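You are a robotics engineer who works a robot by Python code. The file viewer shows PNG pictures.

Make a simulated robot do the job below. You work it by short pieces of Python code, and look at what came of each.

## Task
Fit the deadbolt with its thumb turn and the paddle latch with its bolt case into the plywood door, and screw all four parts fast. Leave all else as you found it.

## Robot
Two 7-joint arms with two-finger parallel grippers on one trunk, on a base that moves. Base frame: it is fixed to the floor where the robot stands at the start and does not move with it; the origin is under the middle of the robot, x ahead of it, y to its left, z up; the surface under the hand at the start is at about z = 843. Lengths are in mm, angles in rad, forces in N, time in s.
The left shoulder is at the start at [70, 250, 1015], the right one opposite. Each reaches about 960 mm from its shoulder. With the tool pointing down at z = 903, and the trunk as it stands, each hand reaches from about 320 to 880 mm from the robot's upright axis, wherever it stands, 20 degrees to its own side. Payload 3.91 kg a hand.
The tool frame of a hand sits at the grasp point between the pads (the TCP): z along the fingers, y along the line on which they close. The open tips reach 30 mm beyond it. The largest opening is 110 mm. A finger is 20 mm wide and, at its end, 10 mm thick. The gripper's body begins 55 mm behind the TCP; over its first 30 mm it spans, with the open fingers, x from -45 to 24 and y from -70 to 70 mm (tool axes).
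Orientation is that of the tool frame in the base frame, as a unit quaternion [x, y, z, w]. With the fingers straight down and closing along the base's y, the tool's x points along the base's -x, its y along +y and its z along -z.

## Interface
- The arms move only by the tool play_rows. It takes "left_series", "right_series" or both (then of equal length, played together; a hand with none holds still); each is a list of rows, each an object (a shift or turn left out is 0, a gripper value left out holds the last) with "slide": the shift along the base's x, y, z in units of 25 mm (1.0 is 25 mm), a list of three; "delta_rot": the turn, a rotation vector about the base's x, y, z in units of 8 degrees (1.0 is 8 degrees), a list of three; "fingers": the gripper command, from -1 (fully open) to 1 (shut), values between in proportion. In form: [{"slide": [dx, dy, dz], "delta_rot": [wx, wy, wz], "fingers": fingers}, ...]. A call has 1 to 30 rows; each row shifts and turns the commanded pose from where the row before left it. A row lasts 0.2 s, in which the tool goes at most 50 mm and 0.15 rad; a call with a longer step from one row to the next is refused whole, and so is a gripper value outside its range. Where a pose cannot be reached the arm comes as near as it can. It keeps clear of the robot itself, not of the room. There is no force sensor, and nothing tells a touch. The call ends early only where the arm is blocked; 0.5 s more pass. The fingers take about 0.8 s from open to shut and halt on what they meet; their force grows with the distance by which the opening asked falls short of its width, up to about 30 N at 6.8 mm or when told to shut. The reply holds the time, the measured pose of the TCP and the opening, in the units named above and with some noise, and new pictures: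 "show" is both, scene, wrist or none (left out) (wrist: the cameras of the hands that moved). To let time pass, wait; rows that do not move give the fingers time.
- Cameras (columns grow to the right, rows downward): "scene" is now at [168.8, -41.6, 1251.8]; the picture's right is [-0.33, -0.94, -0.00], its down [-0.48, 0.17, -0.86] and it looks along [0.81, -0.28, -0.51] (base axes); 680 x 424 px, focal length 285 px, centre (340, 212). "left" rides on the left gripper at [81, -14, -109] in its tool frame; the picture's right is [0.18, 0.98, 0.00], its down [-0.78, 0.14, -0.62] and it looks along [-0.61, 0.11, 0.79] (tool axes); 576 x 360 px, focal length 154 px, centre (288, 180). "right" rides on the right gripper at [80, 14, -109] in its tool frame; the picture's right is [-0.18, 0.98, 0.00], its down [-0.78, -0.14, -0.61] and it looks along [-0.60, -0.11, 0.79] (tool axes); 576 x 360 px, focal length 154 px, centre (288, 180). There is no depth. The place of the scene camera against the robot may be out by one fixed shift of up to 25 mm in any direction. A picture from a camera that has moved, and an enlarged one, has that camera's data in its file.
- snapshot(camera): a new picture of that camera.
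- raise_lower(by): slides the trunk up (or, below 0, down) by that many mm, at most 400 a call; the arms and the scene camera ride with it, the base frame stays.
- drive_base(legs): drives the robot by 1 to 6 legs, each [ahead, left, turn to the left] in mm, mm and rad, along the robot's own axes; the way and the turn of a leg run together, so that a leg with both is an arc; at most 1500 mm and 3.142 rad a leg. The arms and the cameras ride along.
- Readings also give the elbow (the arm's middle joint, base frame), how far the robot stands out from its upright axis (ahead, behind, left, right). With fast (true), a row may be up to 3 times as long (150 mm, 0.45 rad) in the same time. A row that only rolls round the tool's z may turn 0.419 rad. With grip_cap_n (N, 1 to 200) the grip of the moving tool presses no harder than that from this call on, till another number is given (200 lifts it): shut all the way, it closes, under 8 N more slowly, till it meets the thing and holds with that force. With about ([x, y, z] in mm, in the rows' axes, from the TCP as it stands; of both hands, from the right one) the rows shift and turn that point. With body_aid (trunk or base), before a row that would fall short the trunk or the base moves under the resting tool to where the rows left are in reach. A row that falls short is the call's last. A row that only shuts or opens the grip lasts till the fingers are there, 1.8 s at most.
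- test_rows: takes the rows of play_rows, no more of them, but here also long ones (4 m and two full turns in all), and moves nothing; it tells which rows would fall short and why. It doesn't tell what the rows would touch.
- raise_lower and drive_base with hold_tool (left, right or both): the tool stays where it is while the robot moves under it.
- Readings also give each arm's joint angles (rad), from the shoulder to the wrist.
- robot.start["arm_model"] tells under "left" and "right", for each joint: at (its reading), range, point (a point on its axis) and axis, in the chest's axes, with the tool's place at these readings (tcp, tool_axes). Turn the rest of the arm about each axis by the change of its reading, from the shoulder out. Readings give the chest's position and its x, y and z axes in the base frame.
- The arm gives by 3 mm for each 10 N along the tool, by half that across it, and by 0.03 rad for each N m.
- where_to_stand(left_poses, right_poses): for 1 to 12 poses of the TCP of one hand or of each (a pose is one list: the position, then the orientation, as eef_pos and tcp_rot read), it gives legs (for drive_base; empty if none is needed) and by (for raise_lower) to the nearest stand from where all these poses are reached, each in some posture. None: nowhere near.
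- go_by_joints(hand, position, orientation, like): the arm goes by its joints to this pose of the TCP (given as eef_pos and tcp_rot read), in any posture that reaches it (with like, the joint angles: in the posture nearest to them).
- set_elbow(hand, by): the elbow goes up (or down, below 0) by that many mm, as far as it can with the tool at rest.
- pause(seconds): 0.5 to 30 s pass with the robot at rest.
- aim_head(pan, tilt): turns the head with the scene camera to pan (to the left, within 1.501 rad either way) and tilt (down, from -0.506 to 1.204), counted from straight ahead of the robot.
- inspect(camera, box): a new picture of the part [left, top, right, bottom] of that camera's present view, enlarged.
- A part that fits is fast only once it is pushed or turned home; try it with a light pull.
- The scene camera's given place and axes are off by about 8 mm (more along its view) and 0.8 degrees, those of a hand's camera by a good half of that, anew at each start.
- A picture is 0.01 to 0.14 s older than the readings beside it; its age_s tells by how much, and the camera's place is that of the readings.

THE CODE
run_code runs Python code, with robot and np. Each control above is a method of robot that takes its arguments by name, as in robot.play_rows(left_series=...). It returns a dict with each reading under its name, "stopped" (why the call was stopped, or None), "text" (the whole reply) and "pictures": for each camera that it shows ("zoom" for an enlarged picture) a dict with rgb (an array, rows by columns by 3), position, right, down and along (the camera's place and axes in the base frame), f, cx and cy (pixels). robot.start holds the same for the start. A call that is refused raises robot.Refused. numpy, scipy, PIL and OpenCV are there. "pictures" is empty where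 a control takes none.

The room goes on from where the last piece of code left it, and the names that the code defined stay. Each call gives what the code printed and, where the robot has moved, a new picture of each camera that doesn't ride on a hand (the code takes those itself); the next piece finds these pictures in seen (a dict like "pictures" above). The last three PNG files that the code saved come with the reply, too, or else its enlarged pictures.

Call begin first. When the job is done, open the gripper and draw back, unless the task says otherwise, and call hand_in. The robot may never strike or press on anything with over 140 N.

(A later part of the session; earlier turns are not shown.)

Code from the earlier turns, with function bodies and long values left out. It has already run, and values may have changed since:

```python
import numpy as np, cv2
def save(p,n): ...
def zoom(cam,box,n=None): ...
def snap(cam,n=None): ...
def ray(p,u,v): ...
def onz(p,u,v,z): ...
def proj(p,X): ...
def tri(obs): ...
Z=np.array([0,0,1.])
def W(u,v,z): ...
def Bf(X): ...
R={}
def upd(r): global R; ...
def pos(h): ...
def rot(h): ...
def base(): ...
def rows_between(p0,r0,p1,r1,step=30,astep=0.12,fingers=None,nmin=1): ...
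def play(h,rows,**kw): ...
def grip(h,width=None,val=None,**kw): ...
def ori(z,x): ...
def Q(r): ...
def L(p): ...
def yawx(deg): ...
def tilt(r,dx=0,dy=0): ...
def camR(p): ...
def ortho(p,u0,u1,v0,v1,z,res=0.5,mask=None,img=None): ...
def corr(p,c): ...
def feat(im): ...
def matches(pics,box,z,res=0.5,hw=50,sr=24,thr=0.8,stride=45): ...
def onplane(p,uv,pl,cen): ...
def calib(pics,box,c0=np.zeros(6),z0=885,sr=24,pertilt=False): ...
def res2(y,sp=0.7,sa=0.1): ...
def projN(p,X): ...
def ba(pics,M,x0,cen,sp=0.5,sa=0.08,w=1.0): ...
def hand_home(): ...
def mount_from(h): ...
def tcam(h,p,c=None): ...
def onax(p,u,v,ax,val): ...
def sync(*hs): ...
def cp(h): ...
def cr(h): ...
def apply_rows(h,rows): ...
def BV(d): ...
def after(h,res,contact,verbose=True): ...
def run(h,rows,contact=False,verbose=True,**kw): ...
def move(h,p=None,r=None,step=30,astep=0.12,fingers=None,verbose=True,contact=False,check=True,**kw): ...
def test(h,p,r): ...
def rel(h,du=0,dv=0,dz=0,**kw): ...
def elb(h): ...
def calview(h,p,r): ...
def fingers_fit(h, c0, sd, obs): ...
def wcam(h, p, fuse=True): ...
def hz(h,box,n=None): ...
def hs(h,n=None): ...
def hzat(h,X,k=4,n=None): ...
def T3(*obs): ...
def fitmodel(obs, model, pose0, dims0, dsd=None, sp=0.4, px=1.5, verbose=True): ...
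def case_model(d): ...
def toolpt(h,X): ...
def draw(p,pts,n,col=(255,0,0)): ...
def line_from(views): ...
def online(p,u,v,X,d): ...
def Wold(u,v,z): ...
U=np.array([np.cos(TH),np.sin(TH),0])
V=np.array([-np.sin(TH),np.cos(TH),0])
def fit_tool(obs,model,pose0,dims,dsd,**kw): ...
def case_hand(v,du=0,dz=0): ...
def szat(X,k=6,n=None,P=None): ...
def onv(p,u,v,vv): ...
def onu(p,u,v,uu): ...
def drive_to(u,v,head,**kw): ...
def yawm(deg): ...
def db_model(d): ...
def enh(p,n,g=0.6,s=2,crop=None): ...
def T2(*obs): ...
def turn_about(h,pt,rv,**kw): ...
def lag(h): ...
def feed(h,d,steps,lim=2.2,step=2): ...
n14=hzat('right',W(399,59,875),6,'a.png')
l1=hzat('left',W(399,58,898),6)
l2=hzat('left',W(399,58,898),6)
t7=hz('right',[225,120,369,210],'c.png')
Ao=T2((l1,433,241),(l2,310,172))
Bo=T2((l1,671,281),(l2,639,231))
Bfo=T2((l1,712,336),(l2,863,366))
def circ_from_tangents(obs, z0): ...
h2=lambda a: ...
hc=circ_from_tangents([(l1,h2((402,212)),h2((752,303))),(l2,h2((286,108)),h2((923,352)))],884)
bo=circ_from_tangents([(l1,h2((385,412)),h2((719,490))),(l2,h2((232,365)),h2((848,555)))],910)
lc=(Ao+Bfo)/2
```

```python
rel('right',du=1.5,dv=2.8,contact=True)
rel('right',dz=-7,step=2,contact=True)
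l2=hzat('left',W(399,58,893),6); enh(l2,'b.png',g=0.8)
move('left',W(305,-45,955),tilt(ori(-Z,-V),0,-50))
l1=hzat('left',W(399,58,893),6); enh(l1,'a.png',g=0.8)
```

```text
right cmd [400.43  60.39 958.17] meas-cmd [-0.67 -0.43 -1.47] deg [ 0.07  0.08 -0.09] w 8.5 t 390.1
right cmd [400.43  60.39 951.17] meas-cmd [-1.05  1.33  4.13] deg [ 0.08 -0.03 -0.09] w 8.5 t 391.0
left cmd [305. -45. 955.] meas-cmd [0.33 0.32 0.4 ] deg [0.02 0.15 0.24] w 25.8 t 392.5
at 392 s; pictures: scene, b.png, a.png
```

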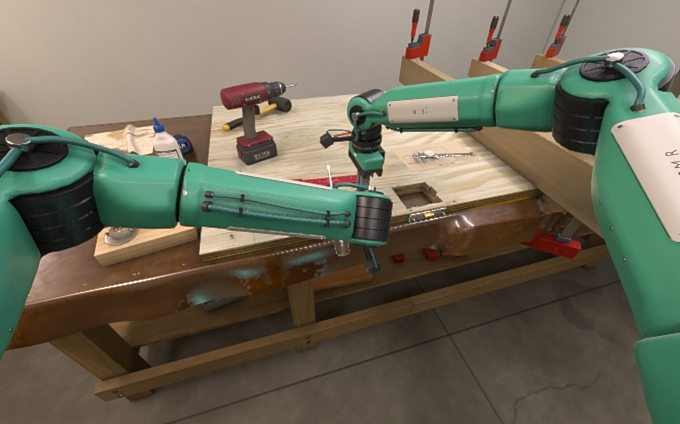

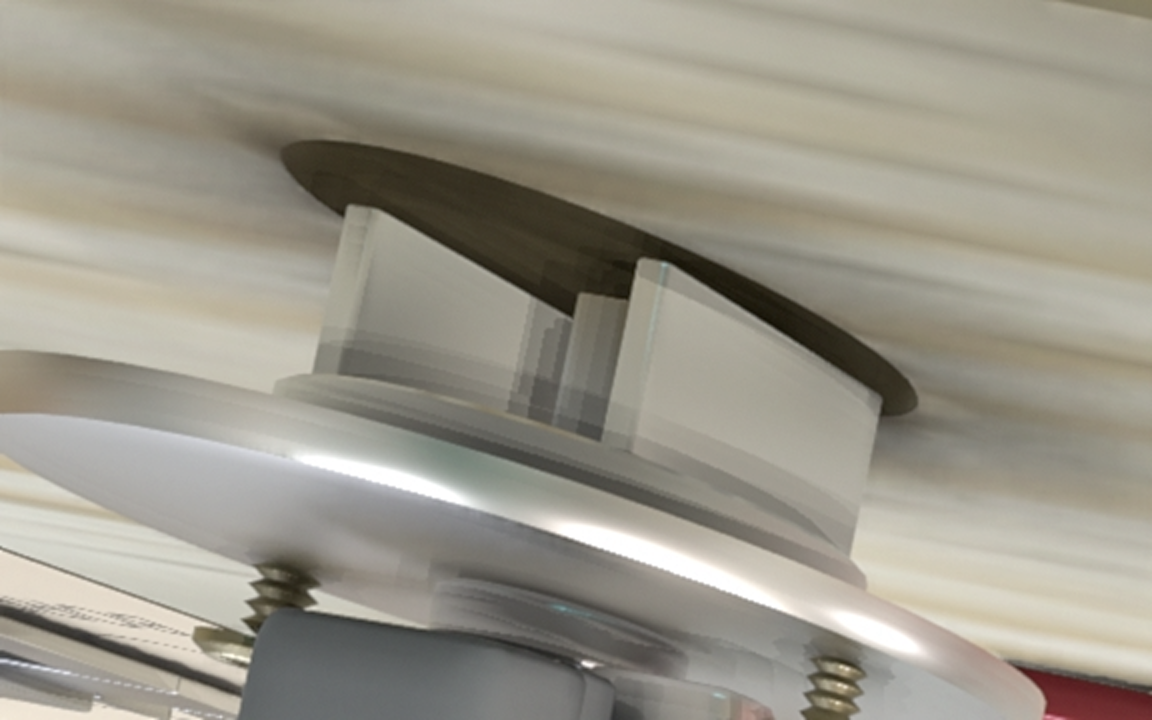

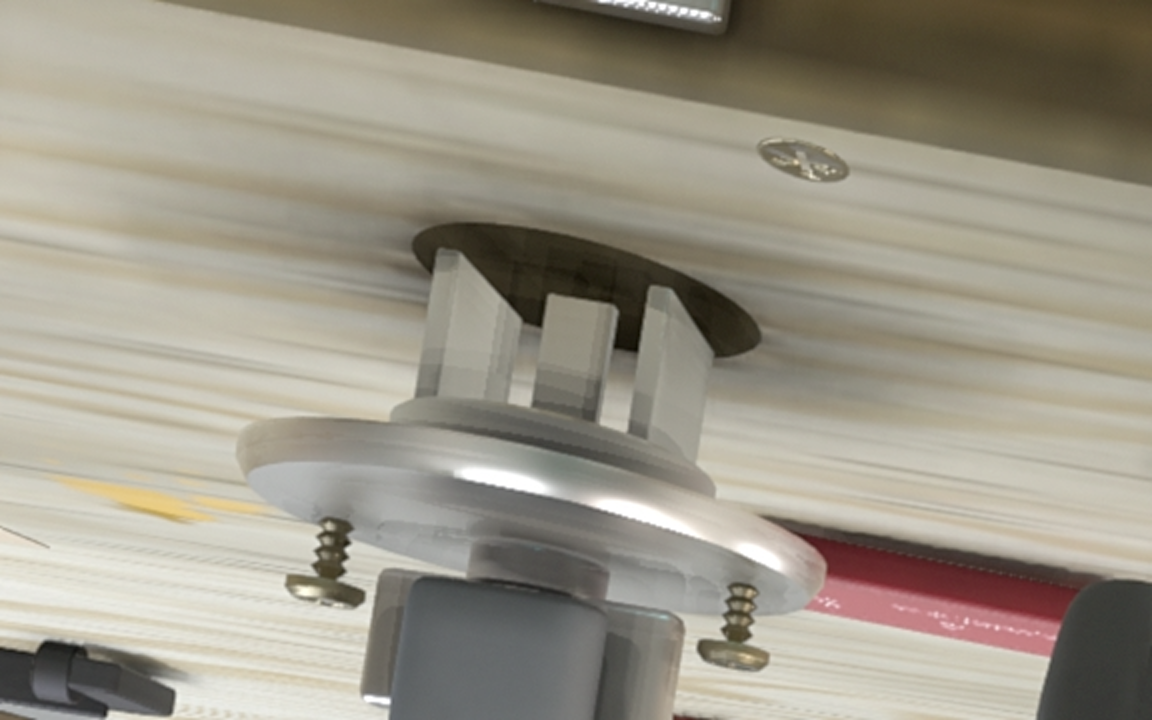

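```python
Ao=T2((l1,438,249),(l2,347,205));Ai=T2((l1,461,252),(l2,378,209));Sp=T2((l1,548,294),(l2,578,293));Bi=T2((l1,650,286),(l2,638,258));Bo=T2((l1,672,288),(l2,668,262));Bfo=T2((l1,714,349),(l2,882,397))
hc=circ_from_tangents([(l1,h2((412,246)),h2((762,337))),(l2,h2((281,158)),h2((918,401)))],884)
lc=(Ao+Bfo)/2; print('lug centre',Bf(lc),'minus hole',BV(lc-hc))
upd(robot.pause(seconds=0.5)); print(lag('right'),R['right_joint angles'])
```

```text
[413.02  49.45 885.18] [0.05, 0.05]
[410.39  49.35 885.07] [0.07, 0.07]
[403.51  59.26 885.05] [0.02, 0.02]
[388.63  49.22 885.14] [0.1, 0.1]
[386.1   49.19 884.95] [0.07, 0.07]
[386.06  70.77 884.86] [0.14, 0.14]
[397.67  57.62 884.53] [0.01, 0.01] r [20.02 19.98]
lug centre [399.54  60.11 885.02] minus hole [1.87 2.5  0.49]
[-1.09  1.52  4.13] [1.88, 0.55, -2.145, 1.279, -1.192, 1.271, -0.97]
at 393 s; pictures: scene
```

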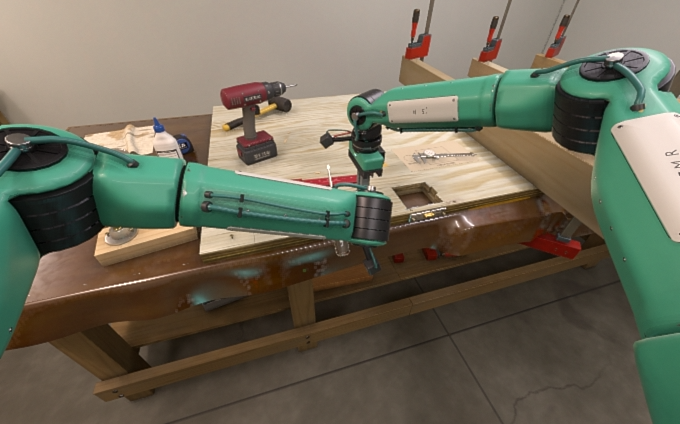

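```python
def rose_v(p,Cuv,Duv,a,b,z):
    C=Bf(onz(p,*Cuv,883.7));D=Bf(onz(p,*Duv,883.7))
    o,da=ray(p,*a);_,db=ray(p,*b);d=da+db;X=Bf(o+d*(z-o[2])/d[2])
    vref=D[1]+(C[1]-D[1])*(X[0]-D[0])/(C[0]-D[0]); print('C',C,'D',D,'rose',X,'v-ref',X[1]-vref,'u-D',X[0]-D[0])
rose_v(t7,(159,258),(77,25),(143,143),(374,125),958-42.3+1.5)
print('hole rel',Bf(onz(n14,10,13,883.7)),[Bf(onz(n14,*uv,883.7)) for uv in [(208,192),(367,175),(296,105),(280,263)]])
rel('right',dz=6,step=2,contact=True)
rel('right',du=-1.3,dv=-1.8,contact=True)
t8=hz('right',[225,120,369,210]); enh(t8,'b.png',g=0.9)
l1=hzat('left',W(399,58,893),6); enh(l1,'a.png',g=0.8)
```

```text
C [459.66   4.71 883.7 ] D [364.69   5.74 883.7 ] rose [394.48  56.76 917.2 ] v-ref 51.339517796618544 u-D 29.79562599164086
hole rel [458.59   7.21 883.7 ] [array([419.82,  55.84, 883.7 ]), array([380.05,  58.96, 883.7 ]), array([396.37,  38.96, 883.7 ]), array([403.43,  78.21, 883.7 ])]
right cmd [400.43  60.39 957.17] meas-cmd [ 0.69  1.3  -1.77] deg [ 0.18  0.1  -0.09] w 8.5 t 393.9
right cmd [399.13  58.59 957.17] meas-cmd [ 0.46  0.72 -0.17] deg [ 0.07  0.08 -0.09] w 8.5 t 394.6
at 395 s; pictures: scene, b.png, a.png
```

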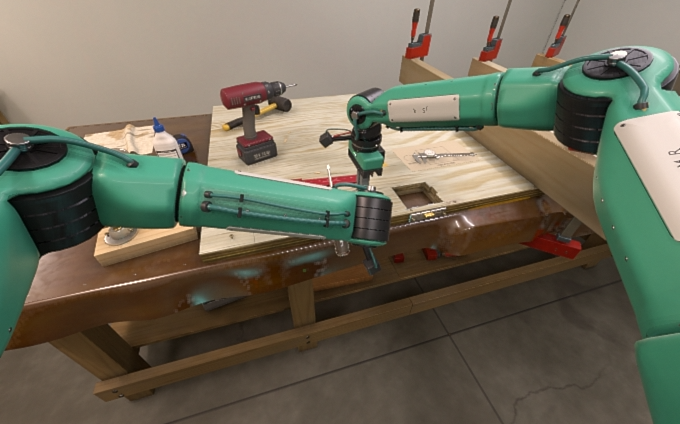

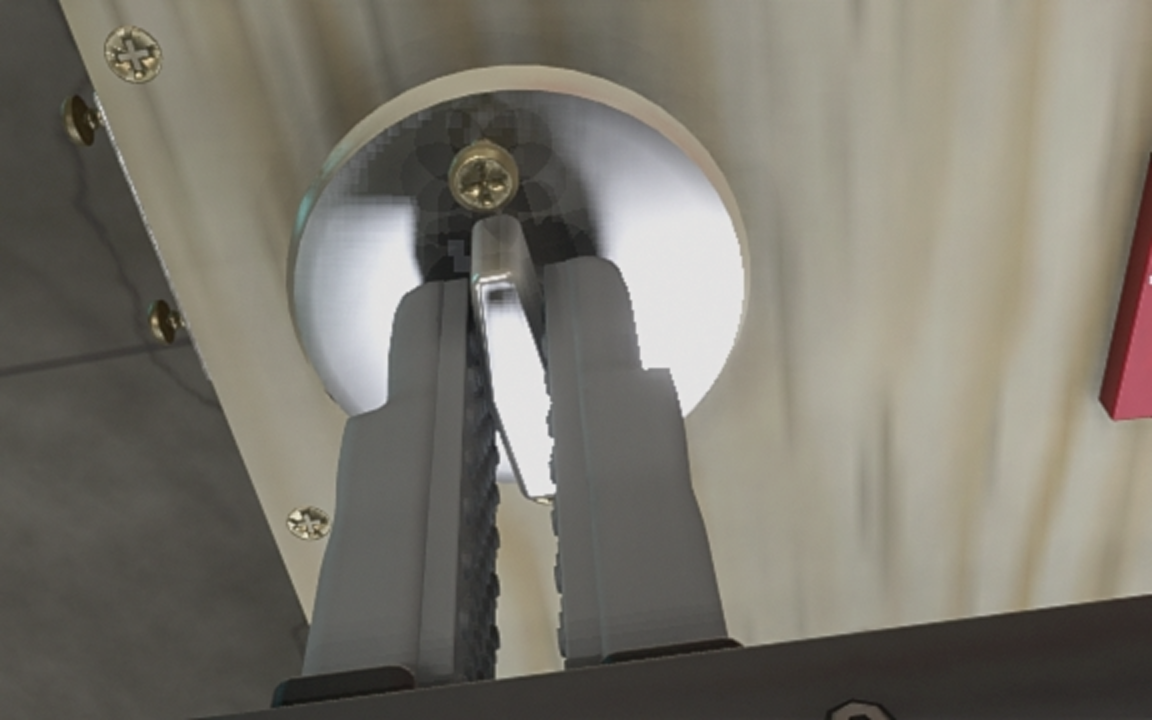

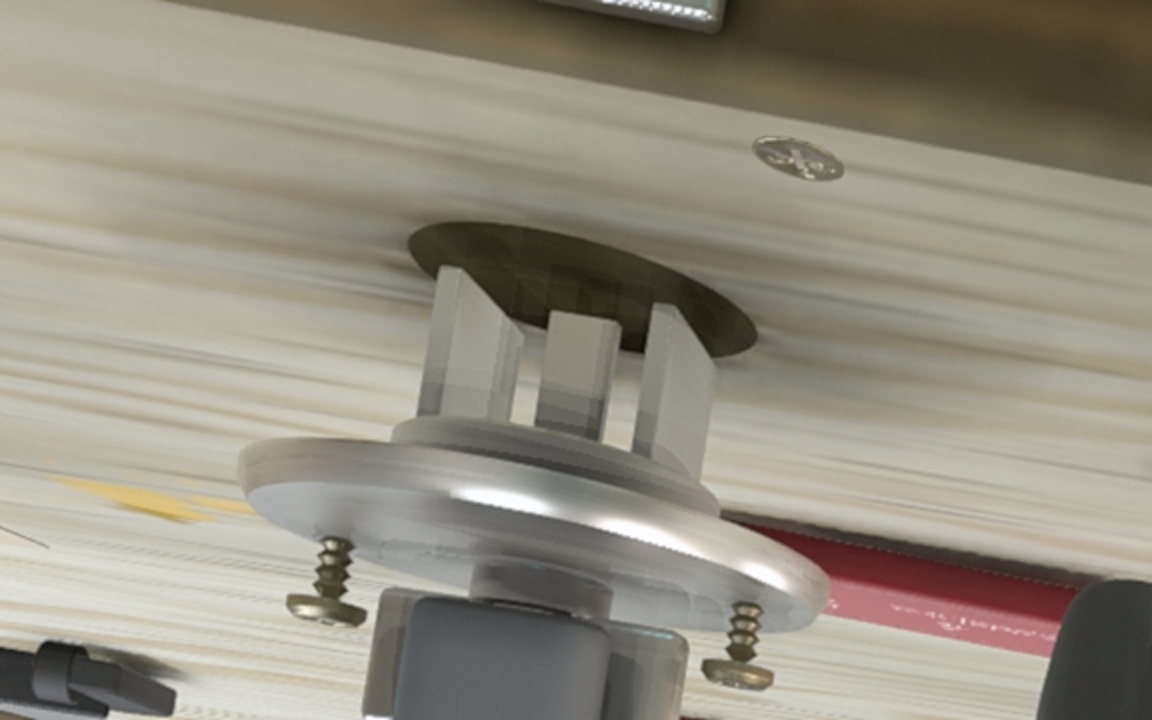

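```python
rose_v(t8,h2((308,522)),h2((132,54)),h2((287,285)),h2((749,255)),957-42.3+1.5)
def bis(p,a,b):
    o,da=ray(p,*a);_,db=ray(p,*b);return proj(p,o+(da+db)*100)
hcu=onv(l1,*bis(l1,h2((407,245)),h2((758,336))),58.5); print('hole',Bf(hcu))
for dv in (0,1):
    print('boss',Bf(onv(l1,*bis(l1,h2((391,434)),h2((719,510))),58.5+dv)),'rose',Bf(onv(l1,*bis(l1,h2((237,462)),h2((830,594))),58.5+dv)),'spindle',Bf(onv(l1,*bis(l1,h2((551,311)),h2((621,324))),58.5+dv)))
    print('lugs inner',Bf(onv(l1,*h2((464,268)),58.5-11+dv)),Bf(onv(l1,*h2((654,303)),58.5-11+dv)))
```

```text
C [460.01   5.99 883.7 ] D [364.71   5.9  883.7 ] rose [394.94  59.96 916.2 ] v-ref 54.025277186891906 u-D 30.233072359763923
hole [398.49  58.5  884.1 ]
boss [398.41  58.5  906.97] rose [398.31  58.5  914.34] spindle [398.34  58.5  887.29]
lugs inner [409.01  47.5  887.48] [387.35  47.5  887.66]
boss [398.74  59.5  906.74] rose [398.65  59.5  914.14] spindle [398.68  59.5  886.97]
lugs inner [409.41  48.5  887.15] [387.65  48.5  887.33]
at 395 s; pictures: none, as the robot has not moved
```

```python
def gray(p): return cv2.cvtColor(p['rgb'],cv2.COLOR_RGB2GRAY).astype(np.float32)
def track(p0,uv,p1,hw=14,sr=40,guess=None):
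    g0,g1=gray(p0),gray(p1); x,y=int(round(uv[0])),int(round(uv[1]))
    x0,x1,y0,y1=max(x-hw,0),min(x+hw,g0.shape[1]),max(y-hw,0),min(y+hw,g0.shape[0]); T=g0[y0:y1,x0:x1]
    gx,gy=(0,0) if guess is None else (int(round(guess[0]-uv[0])),int(round(guess[1]-uv[1])))
    X0,X1,Y0,Y1=max(x0+gx-sr,0),min(x1+gx+sr,g1.shape[1]),max(y0+gy-sr,0),min(y1+gy+sr,g1.shape[0])
    m=cv2.matchTemplate(g1[Y0:Y1,X0:X1],T,cv2.TM_CCOEFF_NORMED);_,mx,_,(a,b)=cv2.minMaxLoc(m);da=db=0
    if 0<a<m.shape[1]-1: da=0.5*(m[b,a-1]-m[b,a+1])/(m[b,a-1]-2*m[b,a]+m[b,a+1])
    if 0<b<m.shape[0]-1: db=0.5*(m[b-1,a]-m[b+1,a])/(m[b-1,a]-2*m[b,a]+m[b+1,a])
    return np.array([uv[0]+X0+a+da-x0,uv[1]+Y0+b+db-y0]),mx
l1ref=l1
def tt_meas():
    t=hz('right',[225,120,369,210]); l=hzat('left',W(399,58,893),6)
    Cuv,q1=track(t8,(154,261),t,hw=11);Duv,q2=track(t8,(66,27),t,hw=14)
    C=Bf(onz(t,*Cuv,883.7));D=Bf(onz(t,*Duv,883.7)); X=Bf(onz(t,*bis(t,h2((287,285)),h2((749,255))),cp('right')[2]-41))
    dv=X[1]-(D[1]+(C[1]-D[1])*0.37)-51.4
    hl,q3=track(l1ref,(203.5,122.5),l,hw=10); ro,q4=track(l1ref,(118.5,231),l,hw=20); 
    hc=bis(l,hl,hl+np.array(h2((758,336)))-(203.5,122.5)); rc_=bis(l,ro,ro+np.array(h2((830,594)))-(118.5,231))
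    du=Bf(onv(l,*rc_,58.5+dv))[0]-Bf(onv(l,*hc,58.5))[0]-0.3
    print('du %.2f dv %.2f'%(du,dv),'q',np.round([q1,q2,q3,q4],2),'rose z',Bf(onv(l,*rc_,58.5+dv))[2]-Bf(onv(l,*hc,58.5))[2]); return du,dv,t,l
for i in range(5):
    du,dv,t,l=tt_meas()
    if abs(du)<0.35 and abs(dv)<0.35: break
    rel('right',du=-0.7*du,dv=-0.7*dv,contact=True); upd(robot.pause(seconds=0.5))
```

```text
du 0.40 dv 2.62 q [1. 1. 1. 1.] rose z 29.712943775466556
right cmd [398.85  56.76 957.17] meas-cmd [-1.63 -0.63 -1.07] deg [ 0.07  0.08 -0.09] w 8.5 t 395.1
du 0.71 dv -0.05 q [0.73 0.94 0.99 0.98] rose z 30.20930809722165
right cmd [398.36  56.8  957.17] meas-cmd [-1.11 -0.35 -1.07] deg [ 0.07  0.08 -0.09] w 8.5 t 395.9
du 0.67 dv -0.01 q [0.7  0.94 0.99 0.98] rose z 30.188193873651812
right cmd [397.89  56.8  957.17] meas-cmd [-0.46 -0.22 -0.37] deg [ 0.07  0.08 -0.09] w 8.5 t 396.8
du -0.33 dv -0.59 q [0.65 0.84 0.99 0.97] rose z 30.28497185687627
right cmd [398.12  57.22 957.17] meas-cmd [-0.81  0.37 -0.07] deg [ 0.07  0.08 -0.09] w 8.5 t 398.1
du 0.04 dv 0.18 q [0.76 0.86 0.99 0.89] rose z 30.072868272284836
at 399 s; pictures: scene, 579_zoom.png, 582_zoom.png, 583_zoom.png
```

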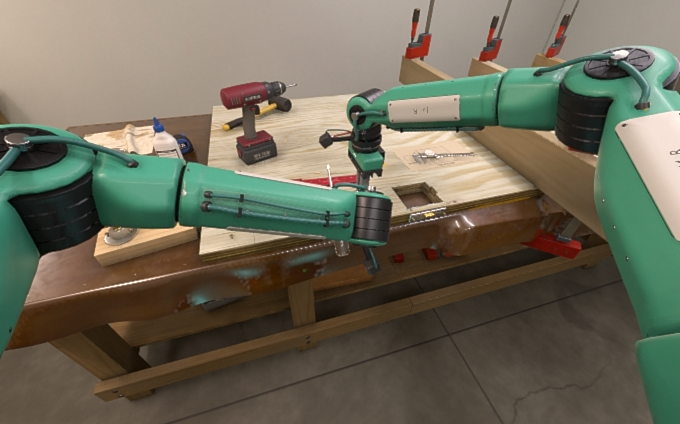

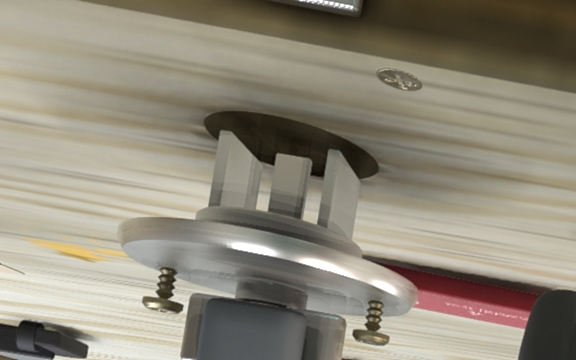

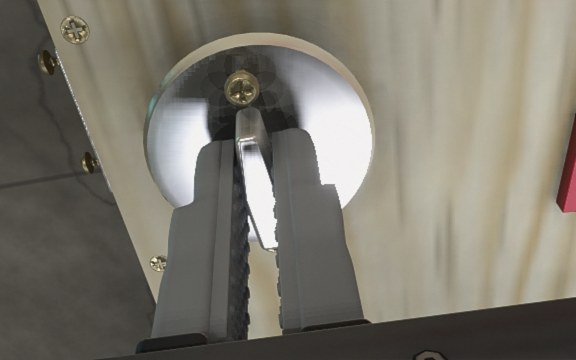

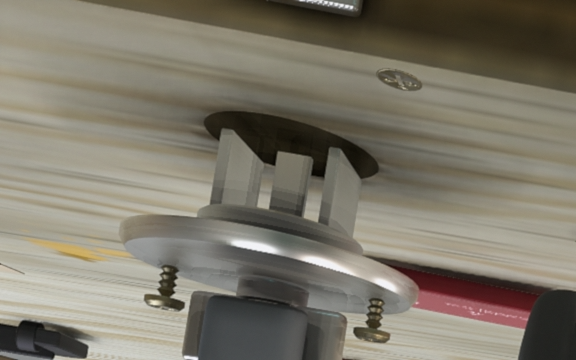

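```python
feed('right',-Z,[7,6],step=2)
t9=hz('right',[225,120,369,210]); enh(t9,'b.png',g=0.9)
l1=hzat('left',W(399,58,893),6); enh(l1,'a.png',g=0.8)
```

```text
right cmd [398.12  57.22 950.17] meas-cmd [ 0.35  0.21 -1.87] deg [ 0.07  0.08 -0.09] w 8.5 t 399.9
right cmd [398.12  57.22 944.17] meas-cmd [ 0.78  0.61 -0.27] deg [ 0.07  0.08 -0.09] w 8.5 t 400.8
at 401 s; pictures: scene, b.png, a.png
```

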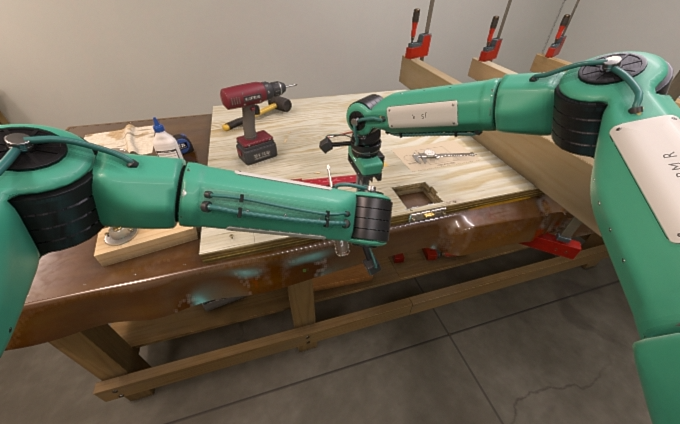

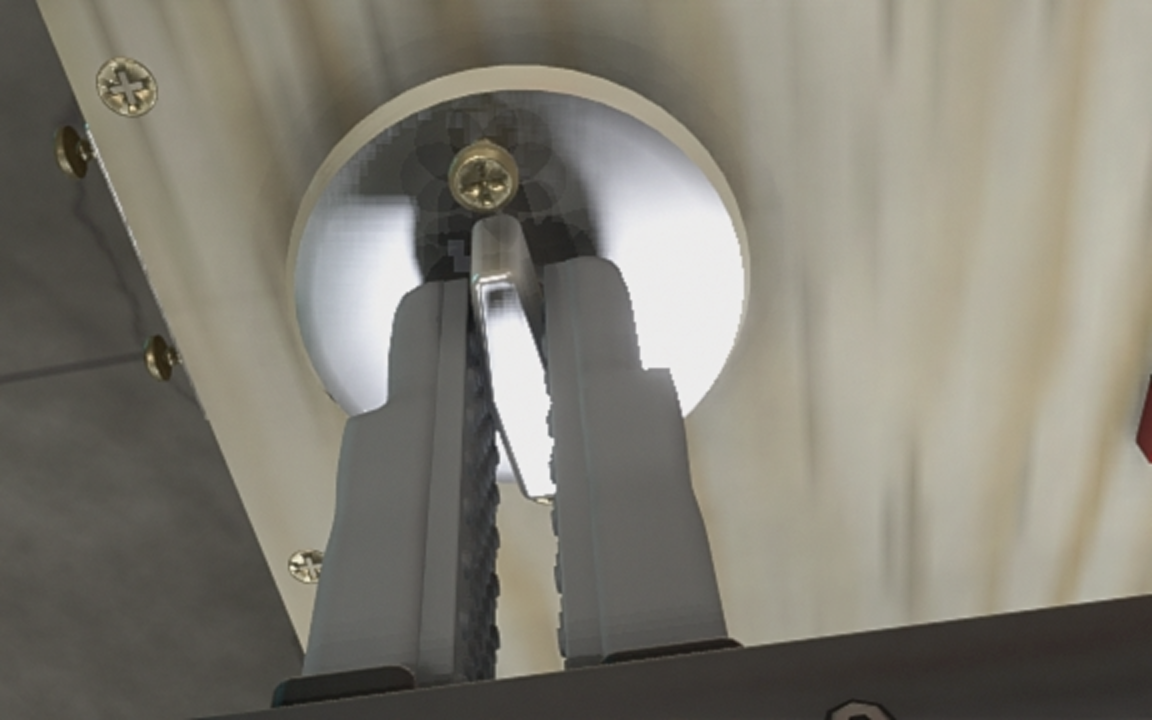

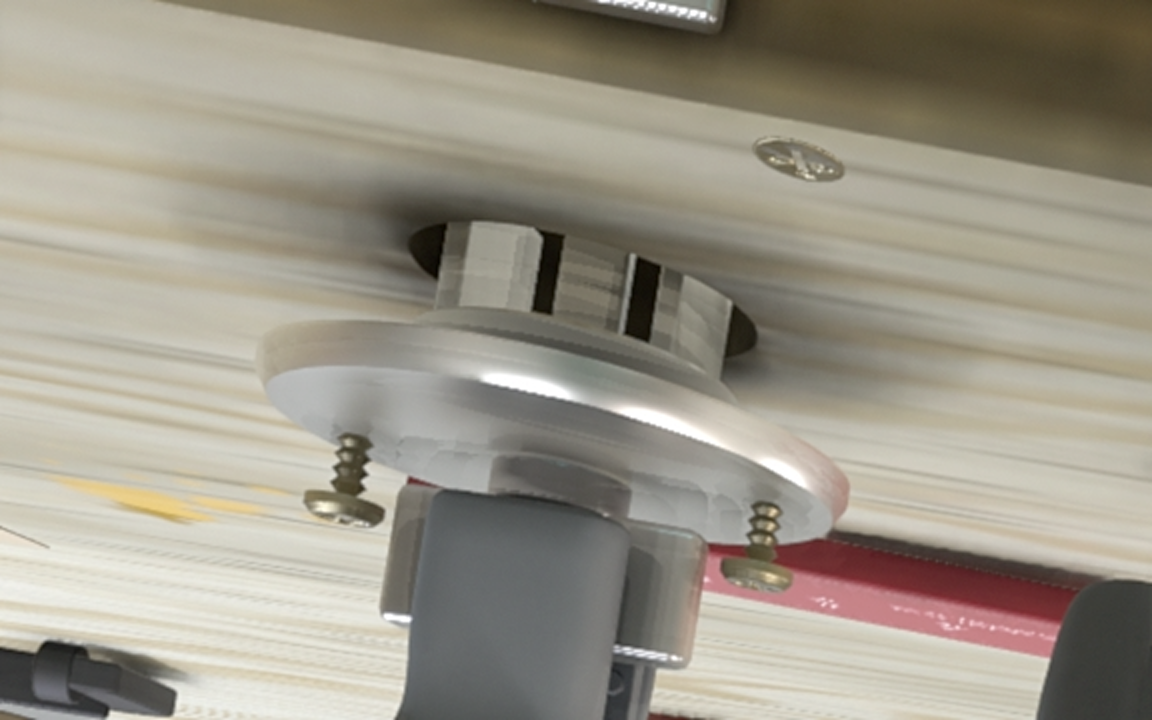

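```python
rose_v(t9,h2((309,566)),h2((127,87)),h2((287,285)),h2((749,255)),944-41)
print(Bf(onv(l1,*bis(l1,h2((407,245)),h2((758,336))),58.5)),Bf(onv(l1,*bis(l1,h2((256,362)),h2((850,495))),58.5)))
ok=feed('right',-Z,[3,3,3,3,2,2],step=1,lim=2.6)
l2=hzat('left',W(399,58,893),6); enh(l2,'a.png',g=0.8)
t10=hz('right',[225,120,369,210],'b.png')
```

```text
C [458.99   6.2  883.7 ] D [363.93   6.33 883.7 ] rose [393.51  58.39 903.  ] v-ref 52.09638167553142 u-D 29.576029185819266
[398.53  58.5  884.08] [397.95  58.5  901.75]
right cmd [398.12  57.22 941.17] meas-cmd [-0.25  1.1  -0.47] deg [ 0.18  0.1  -0.09] w 8.5 t 401.6
right cmd [398.12  57.22 938.17] meas-cmd [ 0.06  0.15 -0.07] deg [ 0.07  0.08 -0.09] w 8.5 t 402.5
right cmd [398.12  57.22 935.17] meas-cmd [ 0.26  0.19 -1.07] deg [ 0.08 -0.03 -0.09] w 8.5 t 403.3
right cmd [398.12  57.22 932.17] meas-cmd [ 0.15  0.68 -1.27] deg [ 0.07  0.08 -0.09] w 8.5 t 404.1
right cmd [398.12  57.22 930.17] meas-cmd [ 0.42  0.84 -1.47] deg [ 0.07  0.08 -0.09] w 8.5 t 404.8
right cmd [398.12  57.22 928.17] meas-cmd [ 0.15 -0.24 -1.27] deg [ 0.08 -0.03 -0.09] w 8.5 t 405.4
at 405 s; pictures: scene, a.png, b.png
```

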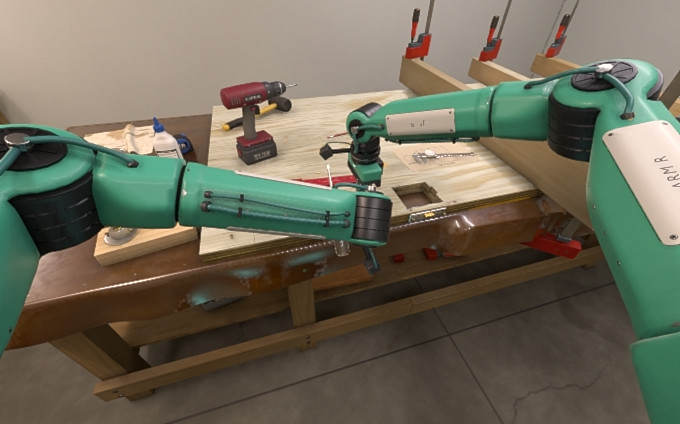

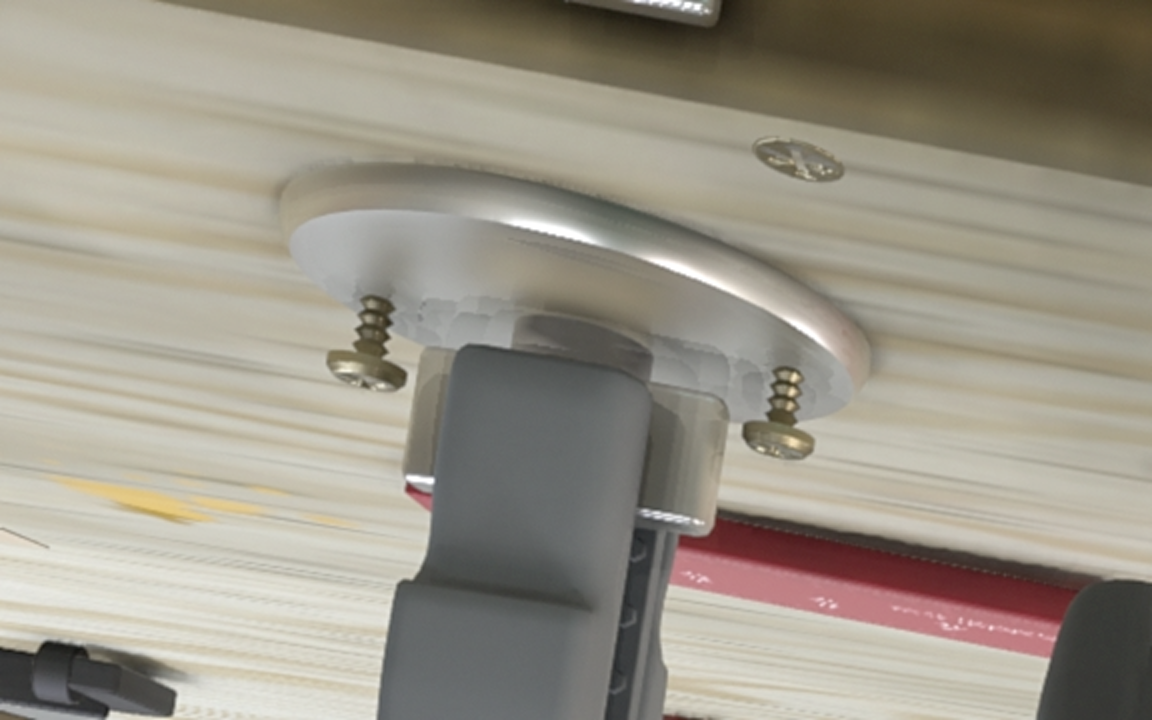

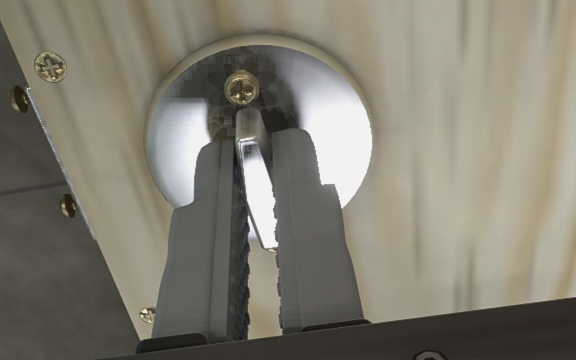

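```python
feed('right',-Z,[2,2],step=1,lim=3)
l3=hzat('left',W(399,58,893),6)
feed('right',Z,[2],step=1,lim=9)
grip('right',width=35)
rel('right',dz=50,step=10)
l4=hzat('left',W(399,45,885),4); enh(l4,'a.png',g=0.8); enh(l3,'b.png',g=0.8,s=1)
t11=hzat('right',W(399,40,885),4,'c.png')
```

```text
right cmd [398.12  57.22 926.17] meas-cmd [0.06 0.15 0.63] deg [ 0.08 -0.03 -0.21] w 8.5 t 405.9
right cmd [398.12  57.22 924.17] meas-cmd [-0.04  0.13  2.63] deg [ 0.08 -0.03 -0.09] w 8.5 t 406.4
right cmd [398.12  57.22 926.17] meas-cmd [-0.13  0.11  0.63] deg [ 0.08 -0.03 -0.21] w 8.5 t 407.0
right width 35.5
right cmd [398.12  57.22 976.17] meas-cmd [-0.17 -1.13 -1.07] deg [-0.16  0.06  0.25] w 35.5 t 409.0
at 409 s; pictures: scene, a.png, b.png, c.png
```

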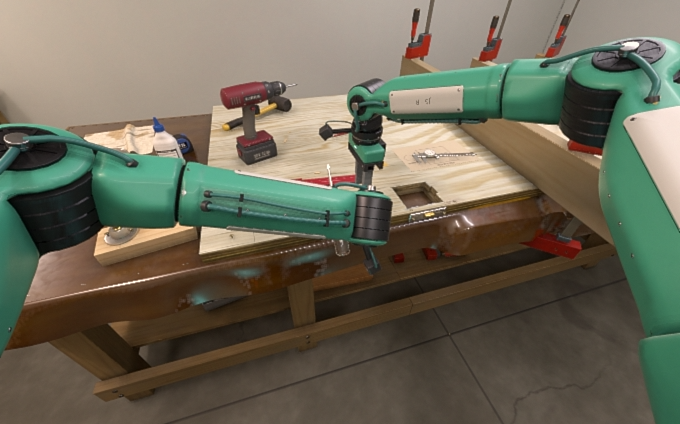

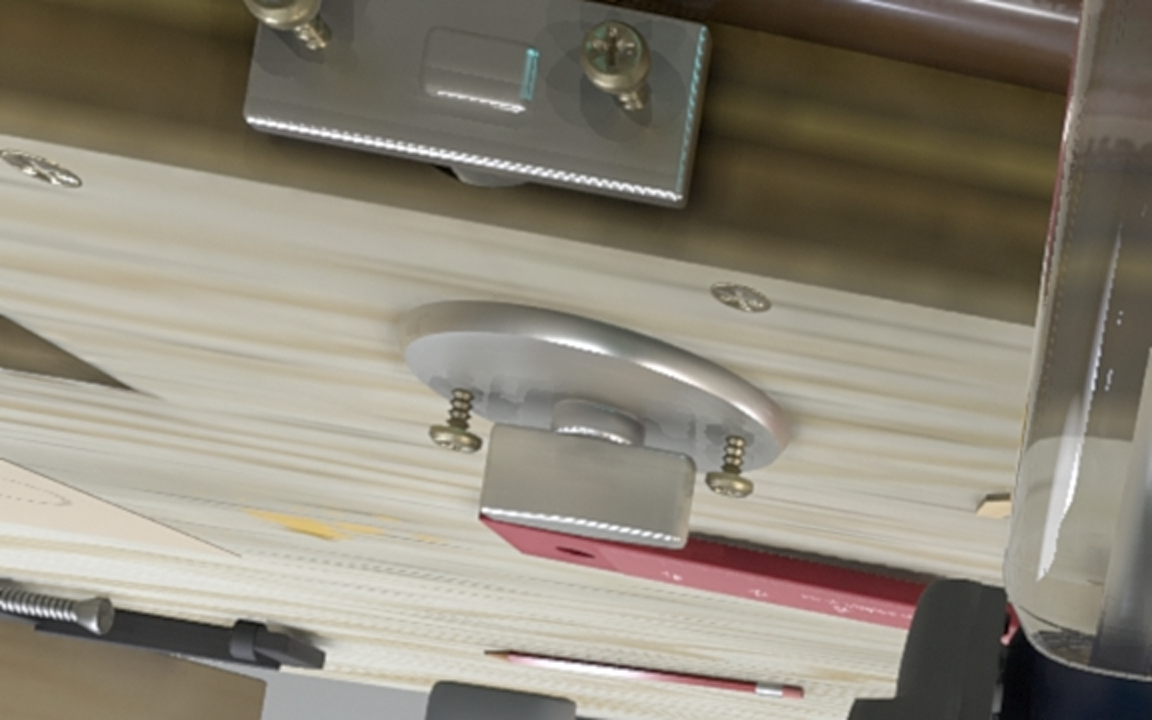

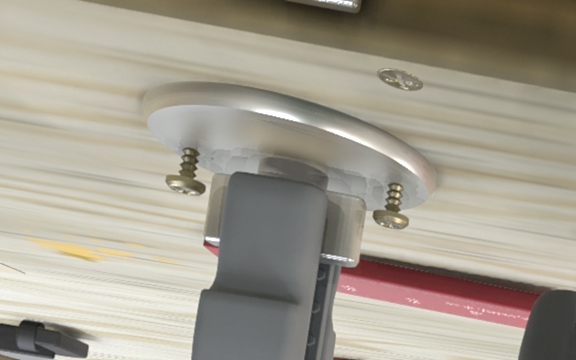

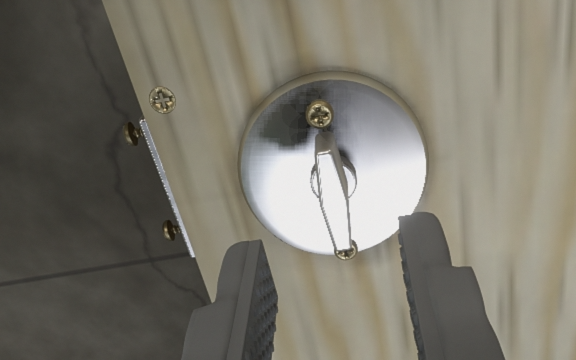

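```python
move('left',W(230,-130,1030),ori(-Z,-V))
move('left',W(-70,-170,1130),ori(-Z,-V))
move('right',W(350,-50,1130),ori(-Z,-V),fingers=-1)
r=drive_to(-330,-440,np.pi/2+0.15)
r=upd(robot.aim_head(pan=-0.45,tilt=0.6))
move('right',W(-122,300,1030),ori(-Z,-V)); elb('right')
hs('right','a.png'); p1=hzat('right',W(-122,300,880),3); enh(p1,'b.png',g=0.6)
```

```text
left cmd [ 230. -130. 1030.] meas-cmd [ 1.49 -0.11 -0.8 ] deg [-0.09  0.07 -0.24] w 25.8 t 411.8
left cmd [ -70. -170. 1130.] meas-cmd [-1.97 -2.32  0.6 ] deg [-0.07 -0.09 -0.24] w 25.8 t 414.5
right cmd [ 350.  -50. 1130.] meas-cmd [-2.42  1.61 -0.7 ] deg [ 0.14  0.18 -0.08] w 110.2 t 418.4
base [-335.11 -432.54    0.  ] 1.714
right cmd [-122.  300. 1030.] meas-cmd [-0.32 -0.96  0.6 ] deg [ 0.18 -0.14  0.08] w 110.2 t 425.7
right joints [1.92, 0.716, -1.969, 1.358, -1.285, 1.466, -2.421] elbow [ 108.82    2.56 1252.1 ]
at 426 s; pictures: scene, a.png, b.png
```

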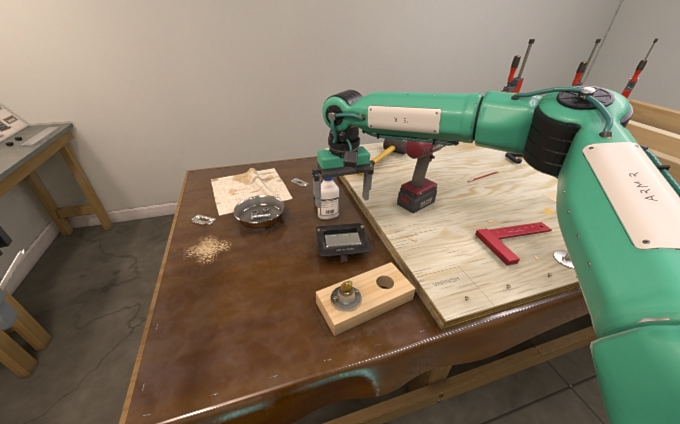

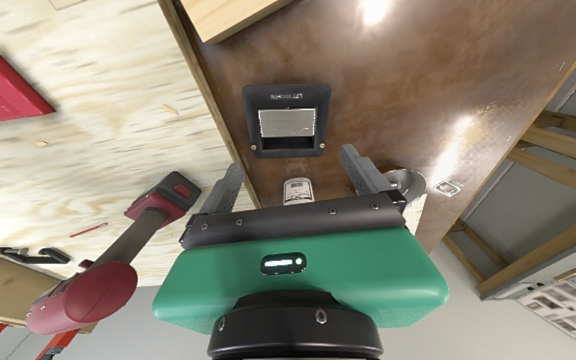

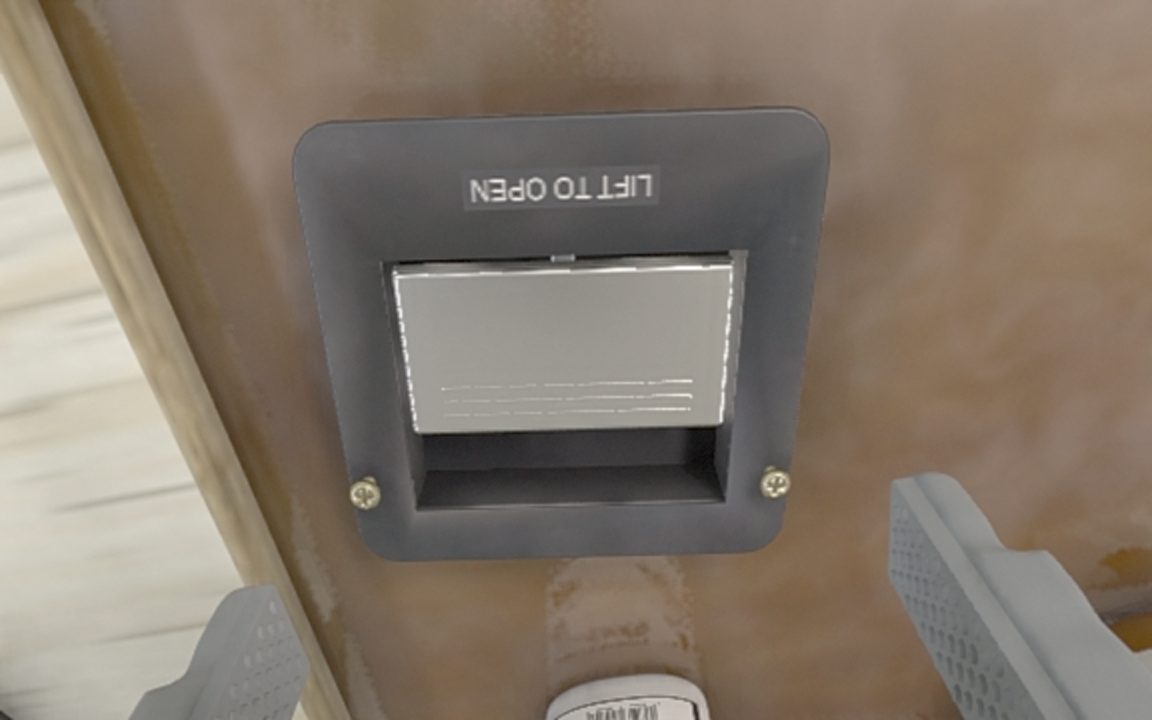

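```python
pc=onz(p1,*h2((565,340)),880); print(Bf(pc))
move('right',pc+V*55+Z*95,ori(-Z,yawm(-10)))
p2=hzat('right',pc,2.6); enh(p2,'a.png',g=0.6)
move('right',pc-V*30+Z*85,tilt(ori(-Z,yawm(-10)),0,-42)); elb('right')
p3=hzat('right',pc-Z*10,3.6); enh(p3,'b.png',g=0.55)
```

```text
[-119.68  292.56  880.  ]
right cmd [-119.68  347.56  975.  ] meas-cmd [-0.54 -0.27  0.  ] deg [-0.01  0.32 -0.01] w 110.2 t 426.8
right cmd [-119.68  262.56  965.  ] meas-cmd [-0.15 -1.35  1.4 ] deg [0.22 0.15 0.05] w 110.2 t 428.6
right joints [1.969, 0.874, -2.199, 1.96, -2.258, 1.108, -1.492] elbow [ 160.48  -37.38 1246.5 ]
at 429 s; pictures: scene, a.png, b.png
```

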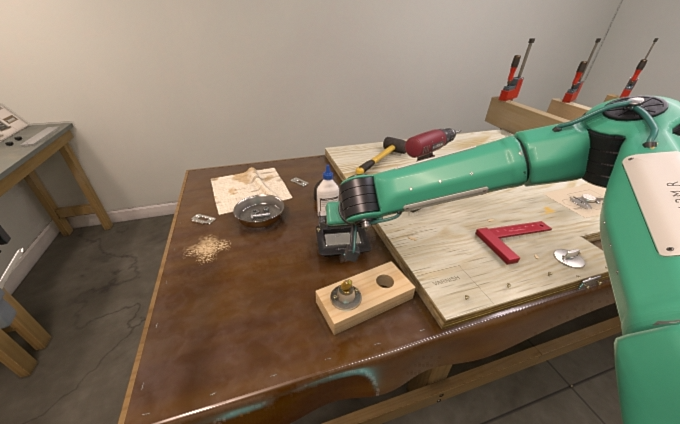

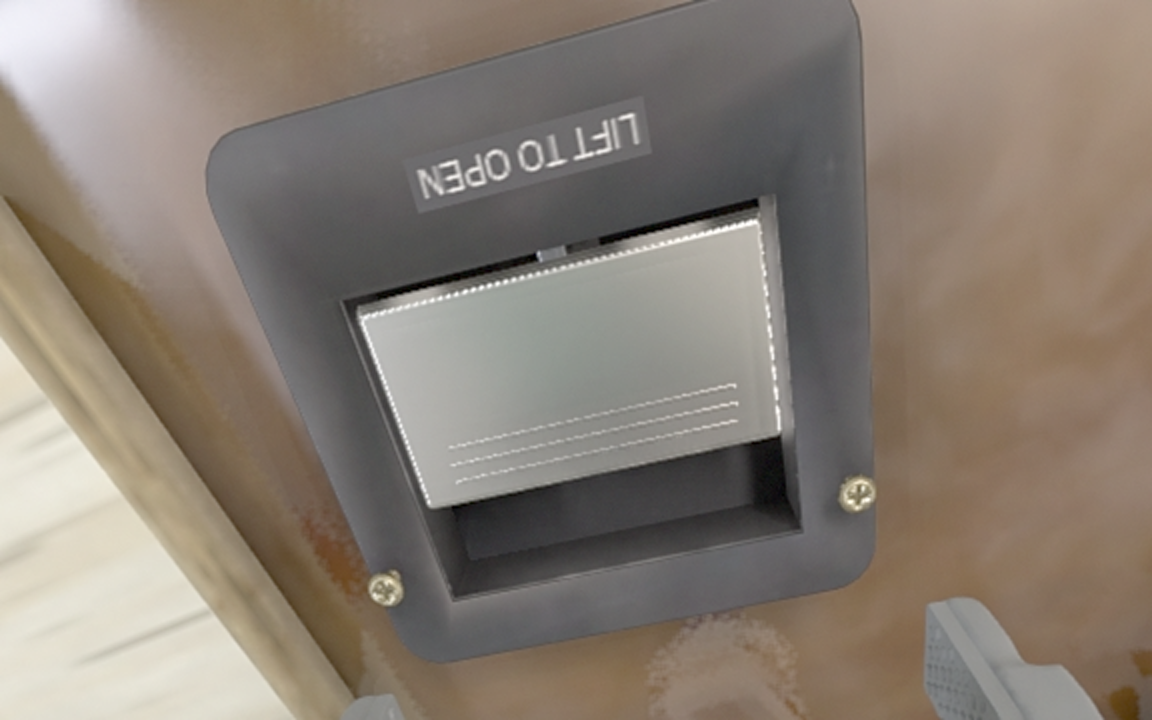

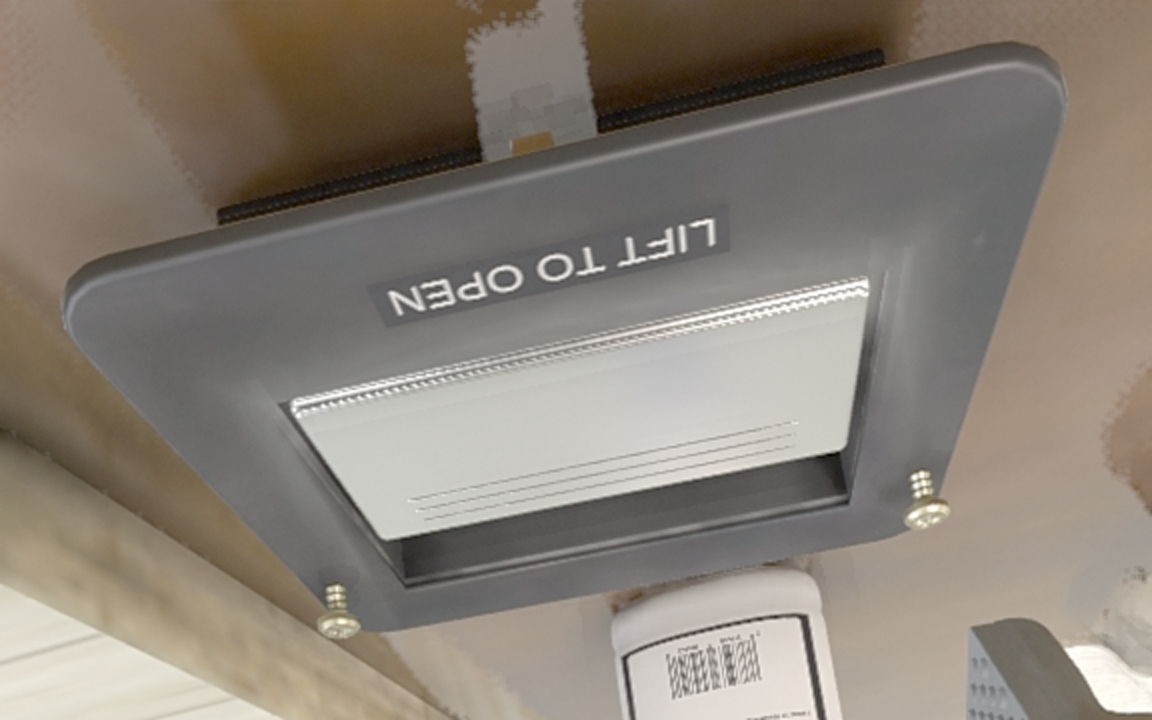

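```python
op=[T2((p1,380,263),(p2,340,301),(p3,277,402)),T2((p1,748,250),(p2,775,196),(p3,888,268)),T2((p1,727,502),(p2,803,531),(p3,851,504)),T2((p1,416,510),(p2,453,601),(p3,405,588))]
ps=[T2((p1,365,494),(p2,385,590),(p3,339,626)),T2((p1,775,483),(p2,857,494),(p3,927,514))]
pp=[T2((p1,417,434),(p2,430,508),(p3,384,541)),T2((p1,723,424),(p2,781,435),(p3,846,450))]
fl=[T2((p1,430,473),(p2,467,560)),T2((p1,716,464),(p2,786,497))]
zt=np.mean([q[2] for q in op]); pa=(op[0]+op[3]-op[1]-op[2]); pa[2]=0; pa/=np.linalg.norm(pa); pb=np.cross(Z,pa); po=np.mean(op,axis=0); print(Bf(po),BV(pa))
PF=lambda X: np.array([(X-po)@pa,(X-po)@pb,X[2]-po[2]])
for n,Xs in dict(op=op,ps=ps,pp=pp,fl=fl).items(): print(n,[PF(X) for X in Xs])
print('flange p2',[PF(onz(p2,*h2(uv),zt-1)) for uv in [(250,124),(690,3),(862,60),(875,540),(830,591),(460,661),(400,637),(210,205)]])
print('flange p1',[PF(onz(p1,*h2(uv),zt-1)) for uv in [(340,121),(780,107),(828,165),(783,520),(740,553),(410,561),(355,520),(294,175)]])
print('pan bottom front',[PF(onz(p3,*h2(uv),849)) for uv in [(218,209),(884,49),(481,149),(596,120)]])
```

```text
[-75.95 262.56 883.05] [0.74, 0.8, 1.34]
[-171.39  277.75  882.36] [0.51, 0.09, 0.55]
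[-160.41  350.49  881.21] [0.38, 0.47, 0.18]
[-63.28 335.25 881.05] [0.15, 0.35, 0.23]
[-52.83 322.17 892.4 ] [0.12, 0.52, 0.42]
[-174.21  341.57  891.75] [0.14, 0.21, 0.16]
[-71.31 309.75 883.59] [0.47, 0.47, 0.16]
[-160.99  324.07  883.28] [0.31, 0.47, 0.16]
[-68.09 329.46 868.61] [0.16, 0.16]
[-159.52  346.72  862.02] [0.48, 0.48]
[-117.76  306.51  881.92] [ 0.99 -0.16  0.  ]
op [array([ 48.16, -36.89,   1.13]), array([-48.48, -36.79,   0.44]), array([-48.99,  36.79,  -0.7 ]), array([49.32, 36.89, -0.87])]
ps [array([61.68, 25.61, 10.49]), array([-61.24,  25.82,   9.83])]
pp [array([45.37, 10.45,  1.67]), array([-45.44,  10.59,   1.37])]
fl [array([ 45.48,  30.43, -13.31]), array([-47.53,  33.2 , -19.9 ])]
flange p2 [array([ 54.08, -69.55,  -1.  ]), array([-35.96, -69.31,  -1.  ]), array([-67.58, -54.78,  -1.  ]), array([-67.44,  43.02,  -1.  ]), array([-54.65,  55.31,  -1.  ]), array([54.28, 55.4 , -1.  ]), array([68.61, 44.41, -1.  ]), array([ 68.95, -59.07,  -1.  ])]
flange p1 [array([ 54.04, -68.88,  -1.  ]), array([-54.16, -68.69,  -1.  ]), array([-67.73, -55.81,  -1.  ]), array([-67.73,  44.15,  -1.  ]), array([-54.98,  55.81,  -1.  ]), array([53.65, 55.48, -1.  ]), array([69.17, 39.98, -1.  ]), array([ 67.88, -57.51,  -1.  ])]
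pan bottom front [array([ 52.71, -39.94, -32.92]), array([-52.71, -40.03, -32.92]), array([  9.26, -39.4 , -32.92]), array([ -9.07, -39.67, -32.92])]
at 429 s; pictures: none, as the robot has not moved
```

```python
print('bottle base front',Bf(onz(p3,*h2((715,578)),849)),Bf(onz(p1,*h2((625,674)),849)))
move('right',po+pb*20+Z*130,ori(-Z,yawm(-10)))
move('right',po+pb*0+Z*125,ori(-Z,-pa)); elb('right')
p4=hs('right','a.png'); G9=snap('scene'); szat(po+pb*100+Z*50,3,'b.png',G9)
```

```text
bottle base front [-118.78  440.84  849.  ] [-116.88  436.71  849.  ]
right cmd [-114.63  326.26 1011.92] meas-cmd [-0.75 -0.75 -0.02] deg [-0.24 -0.09 -0.17] w 110.2 t 430.4
right cmd [-117.76  306.51 1006.92] meas-cmd [-0.13  0.86  0.38] deg [-0.12  0.11  0.04] w 110.2 t 433.3
right joints [1.988, 0.663, -2.173, 1.326, -1.162, 1.34, -0.754] elbow [  94.4     6.29 1275.9 ]
at 433 s; pictures: scene, a.png, b.png
```

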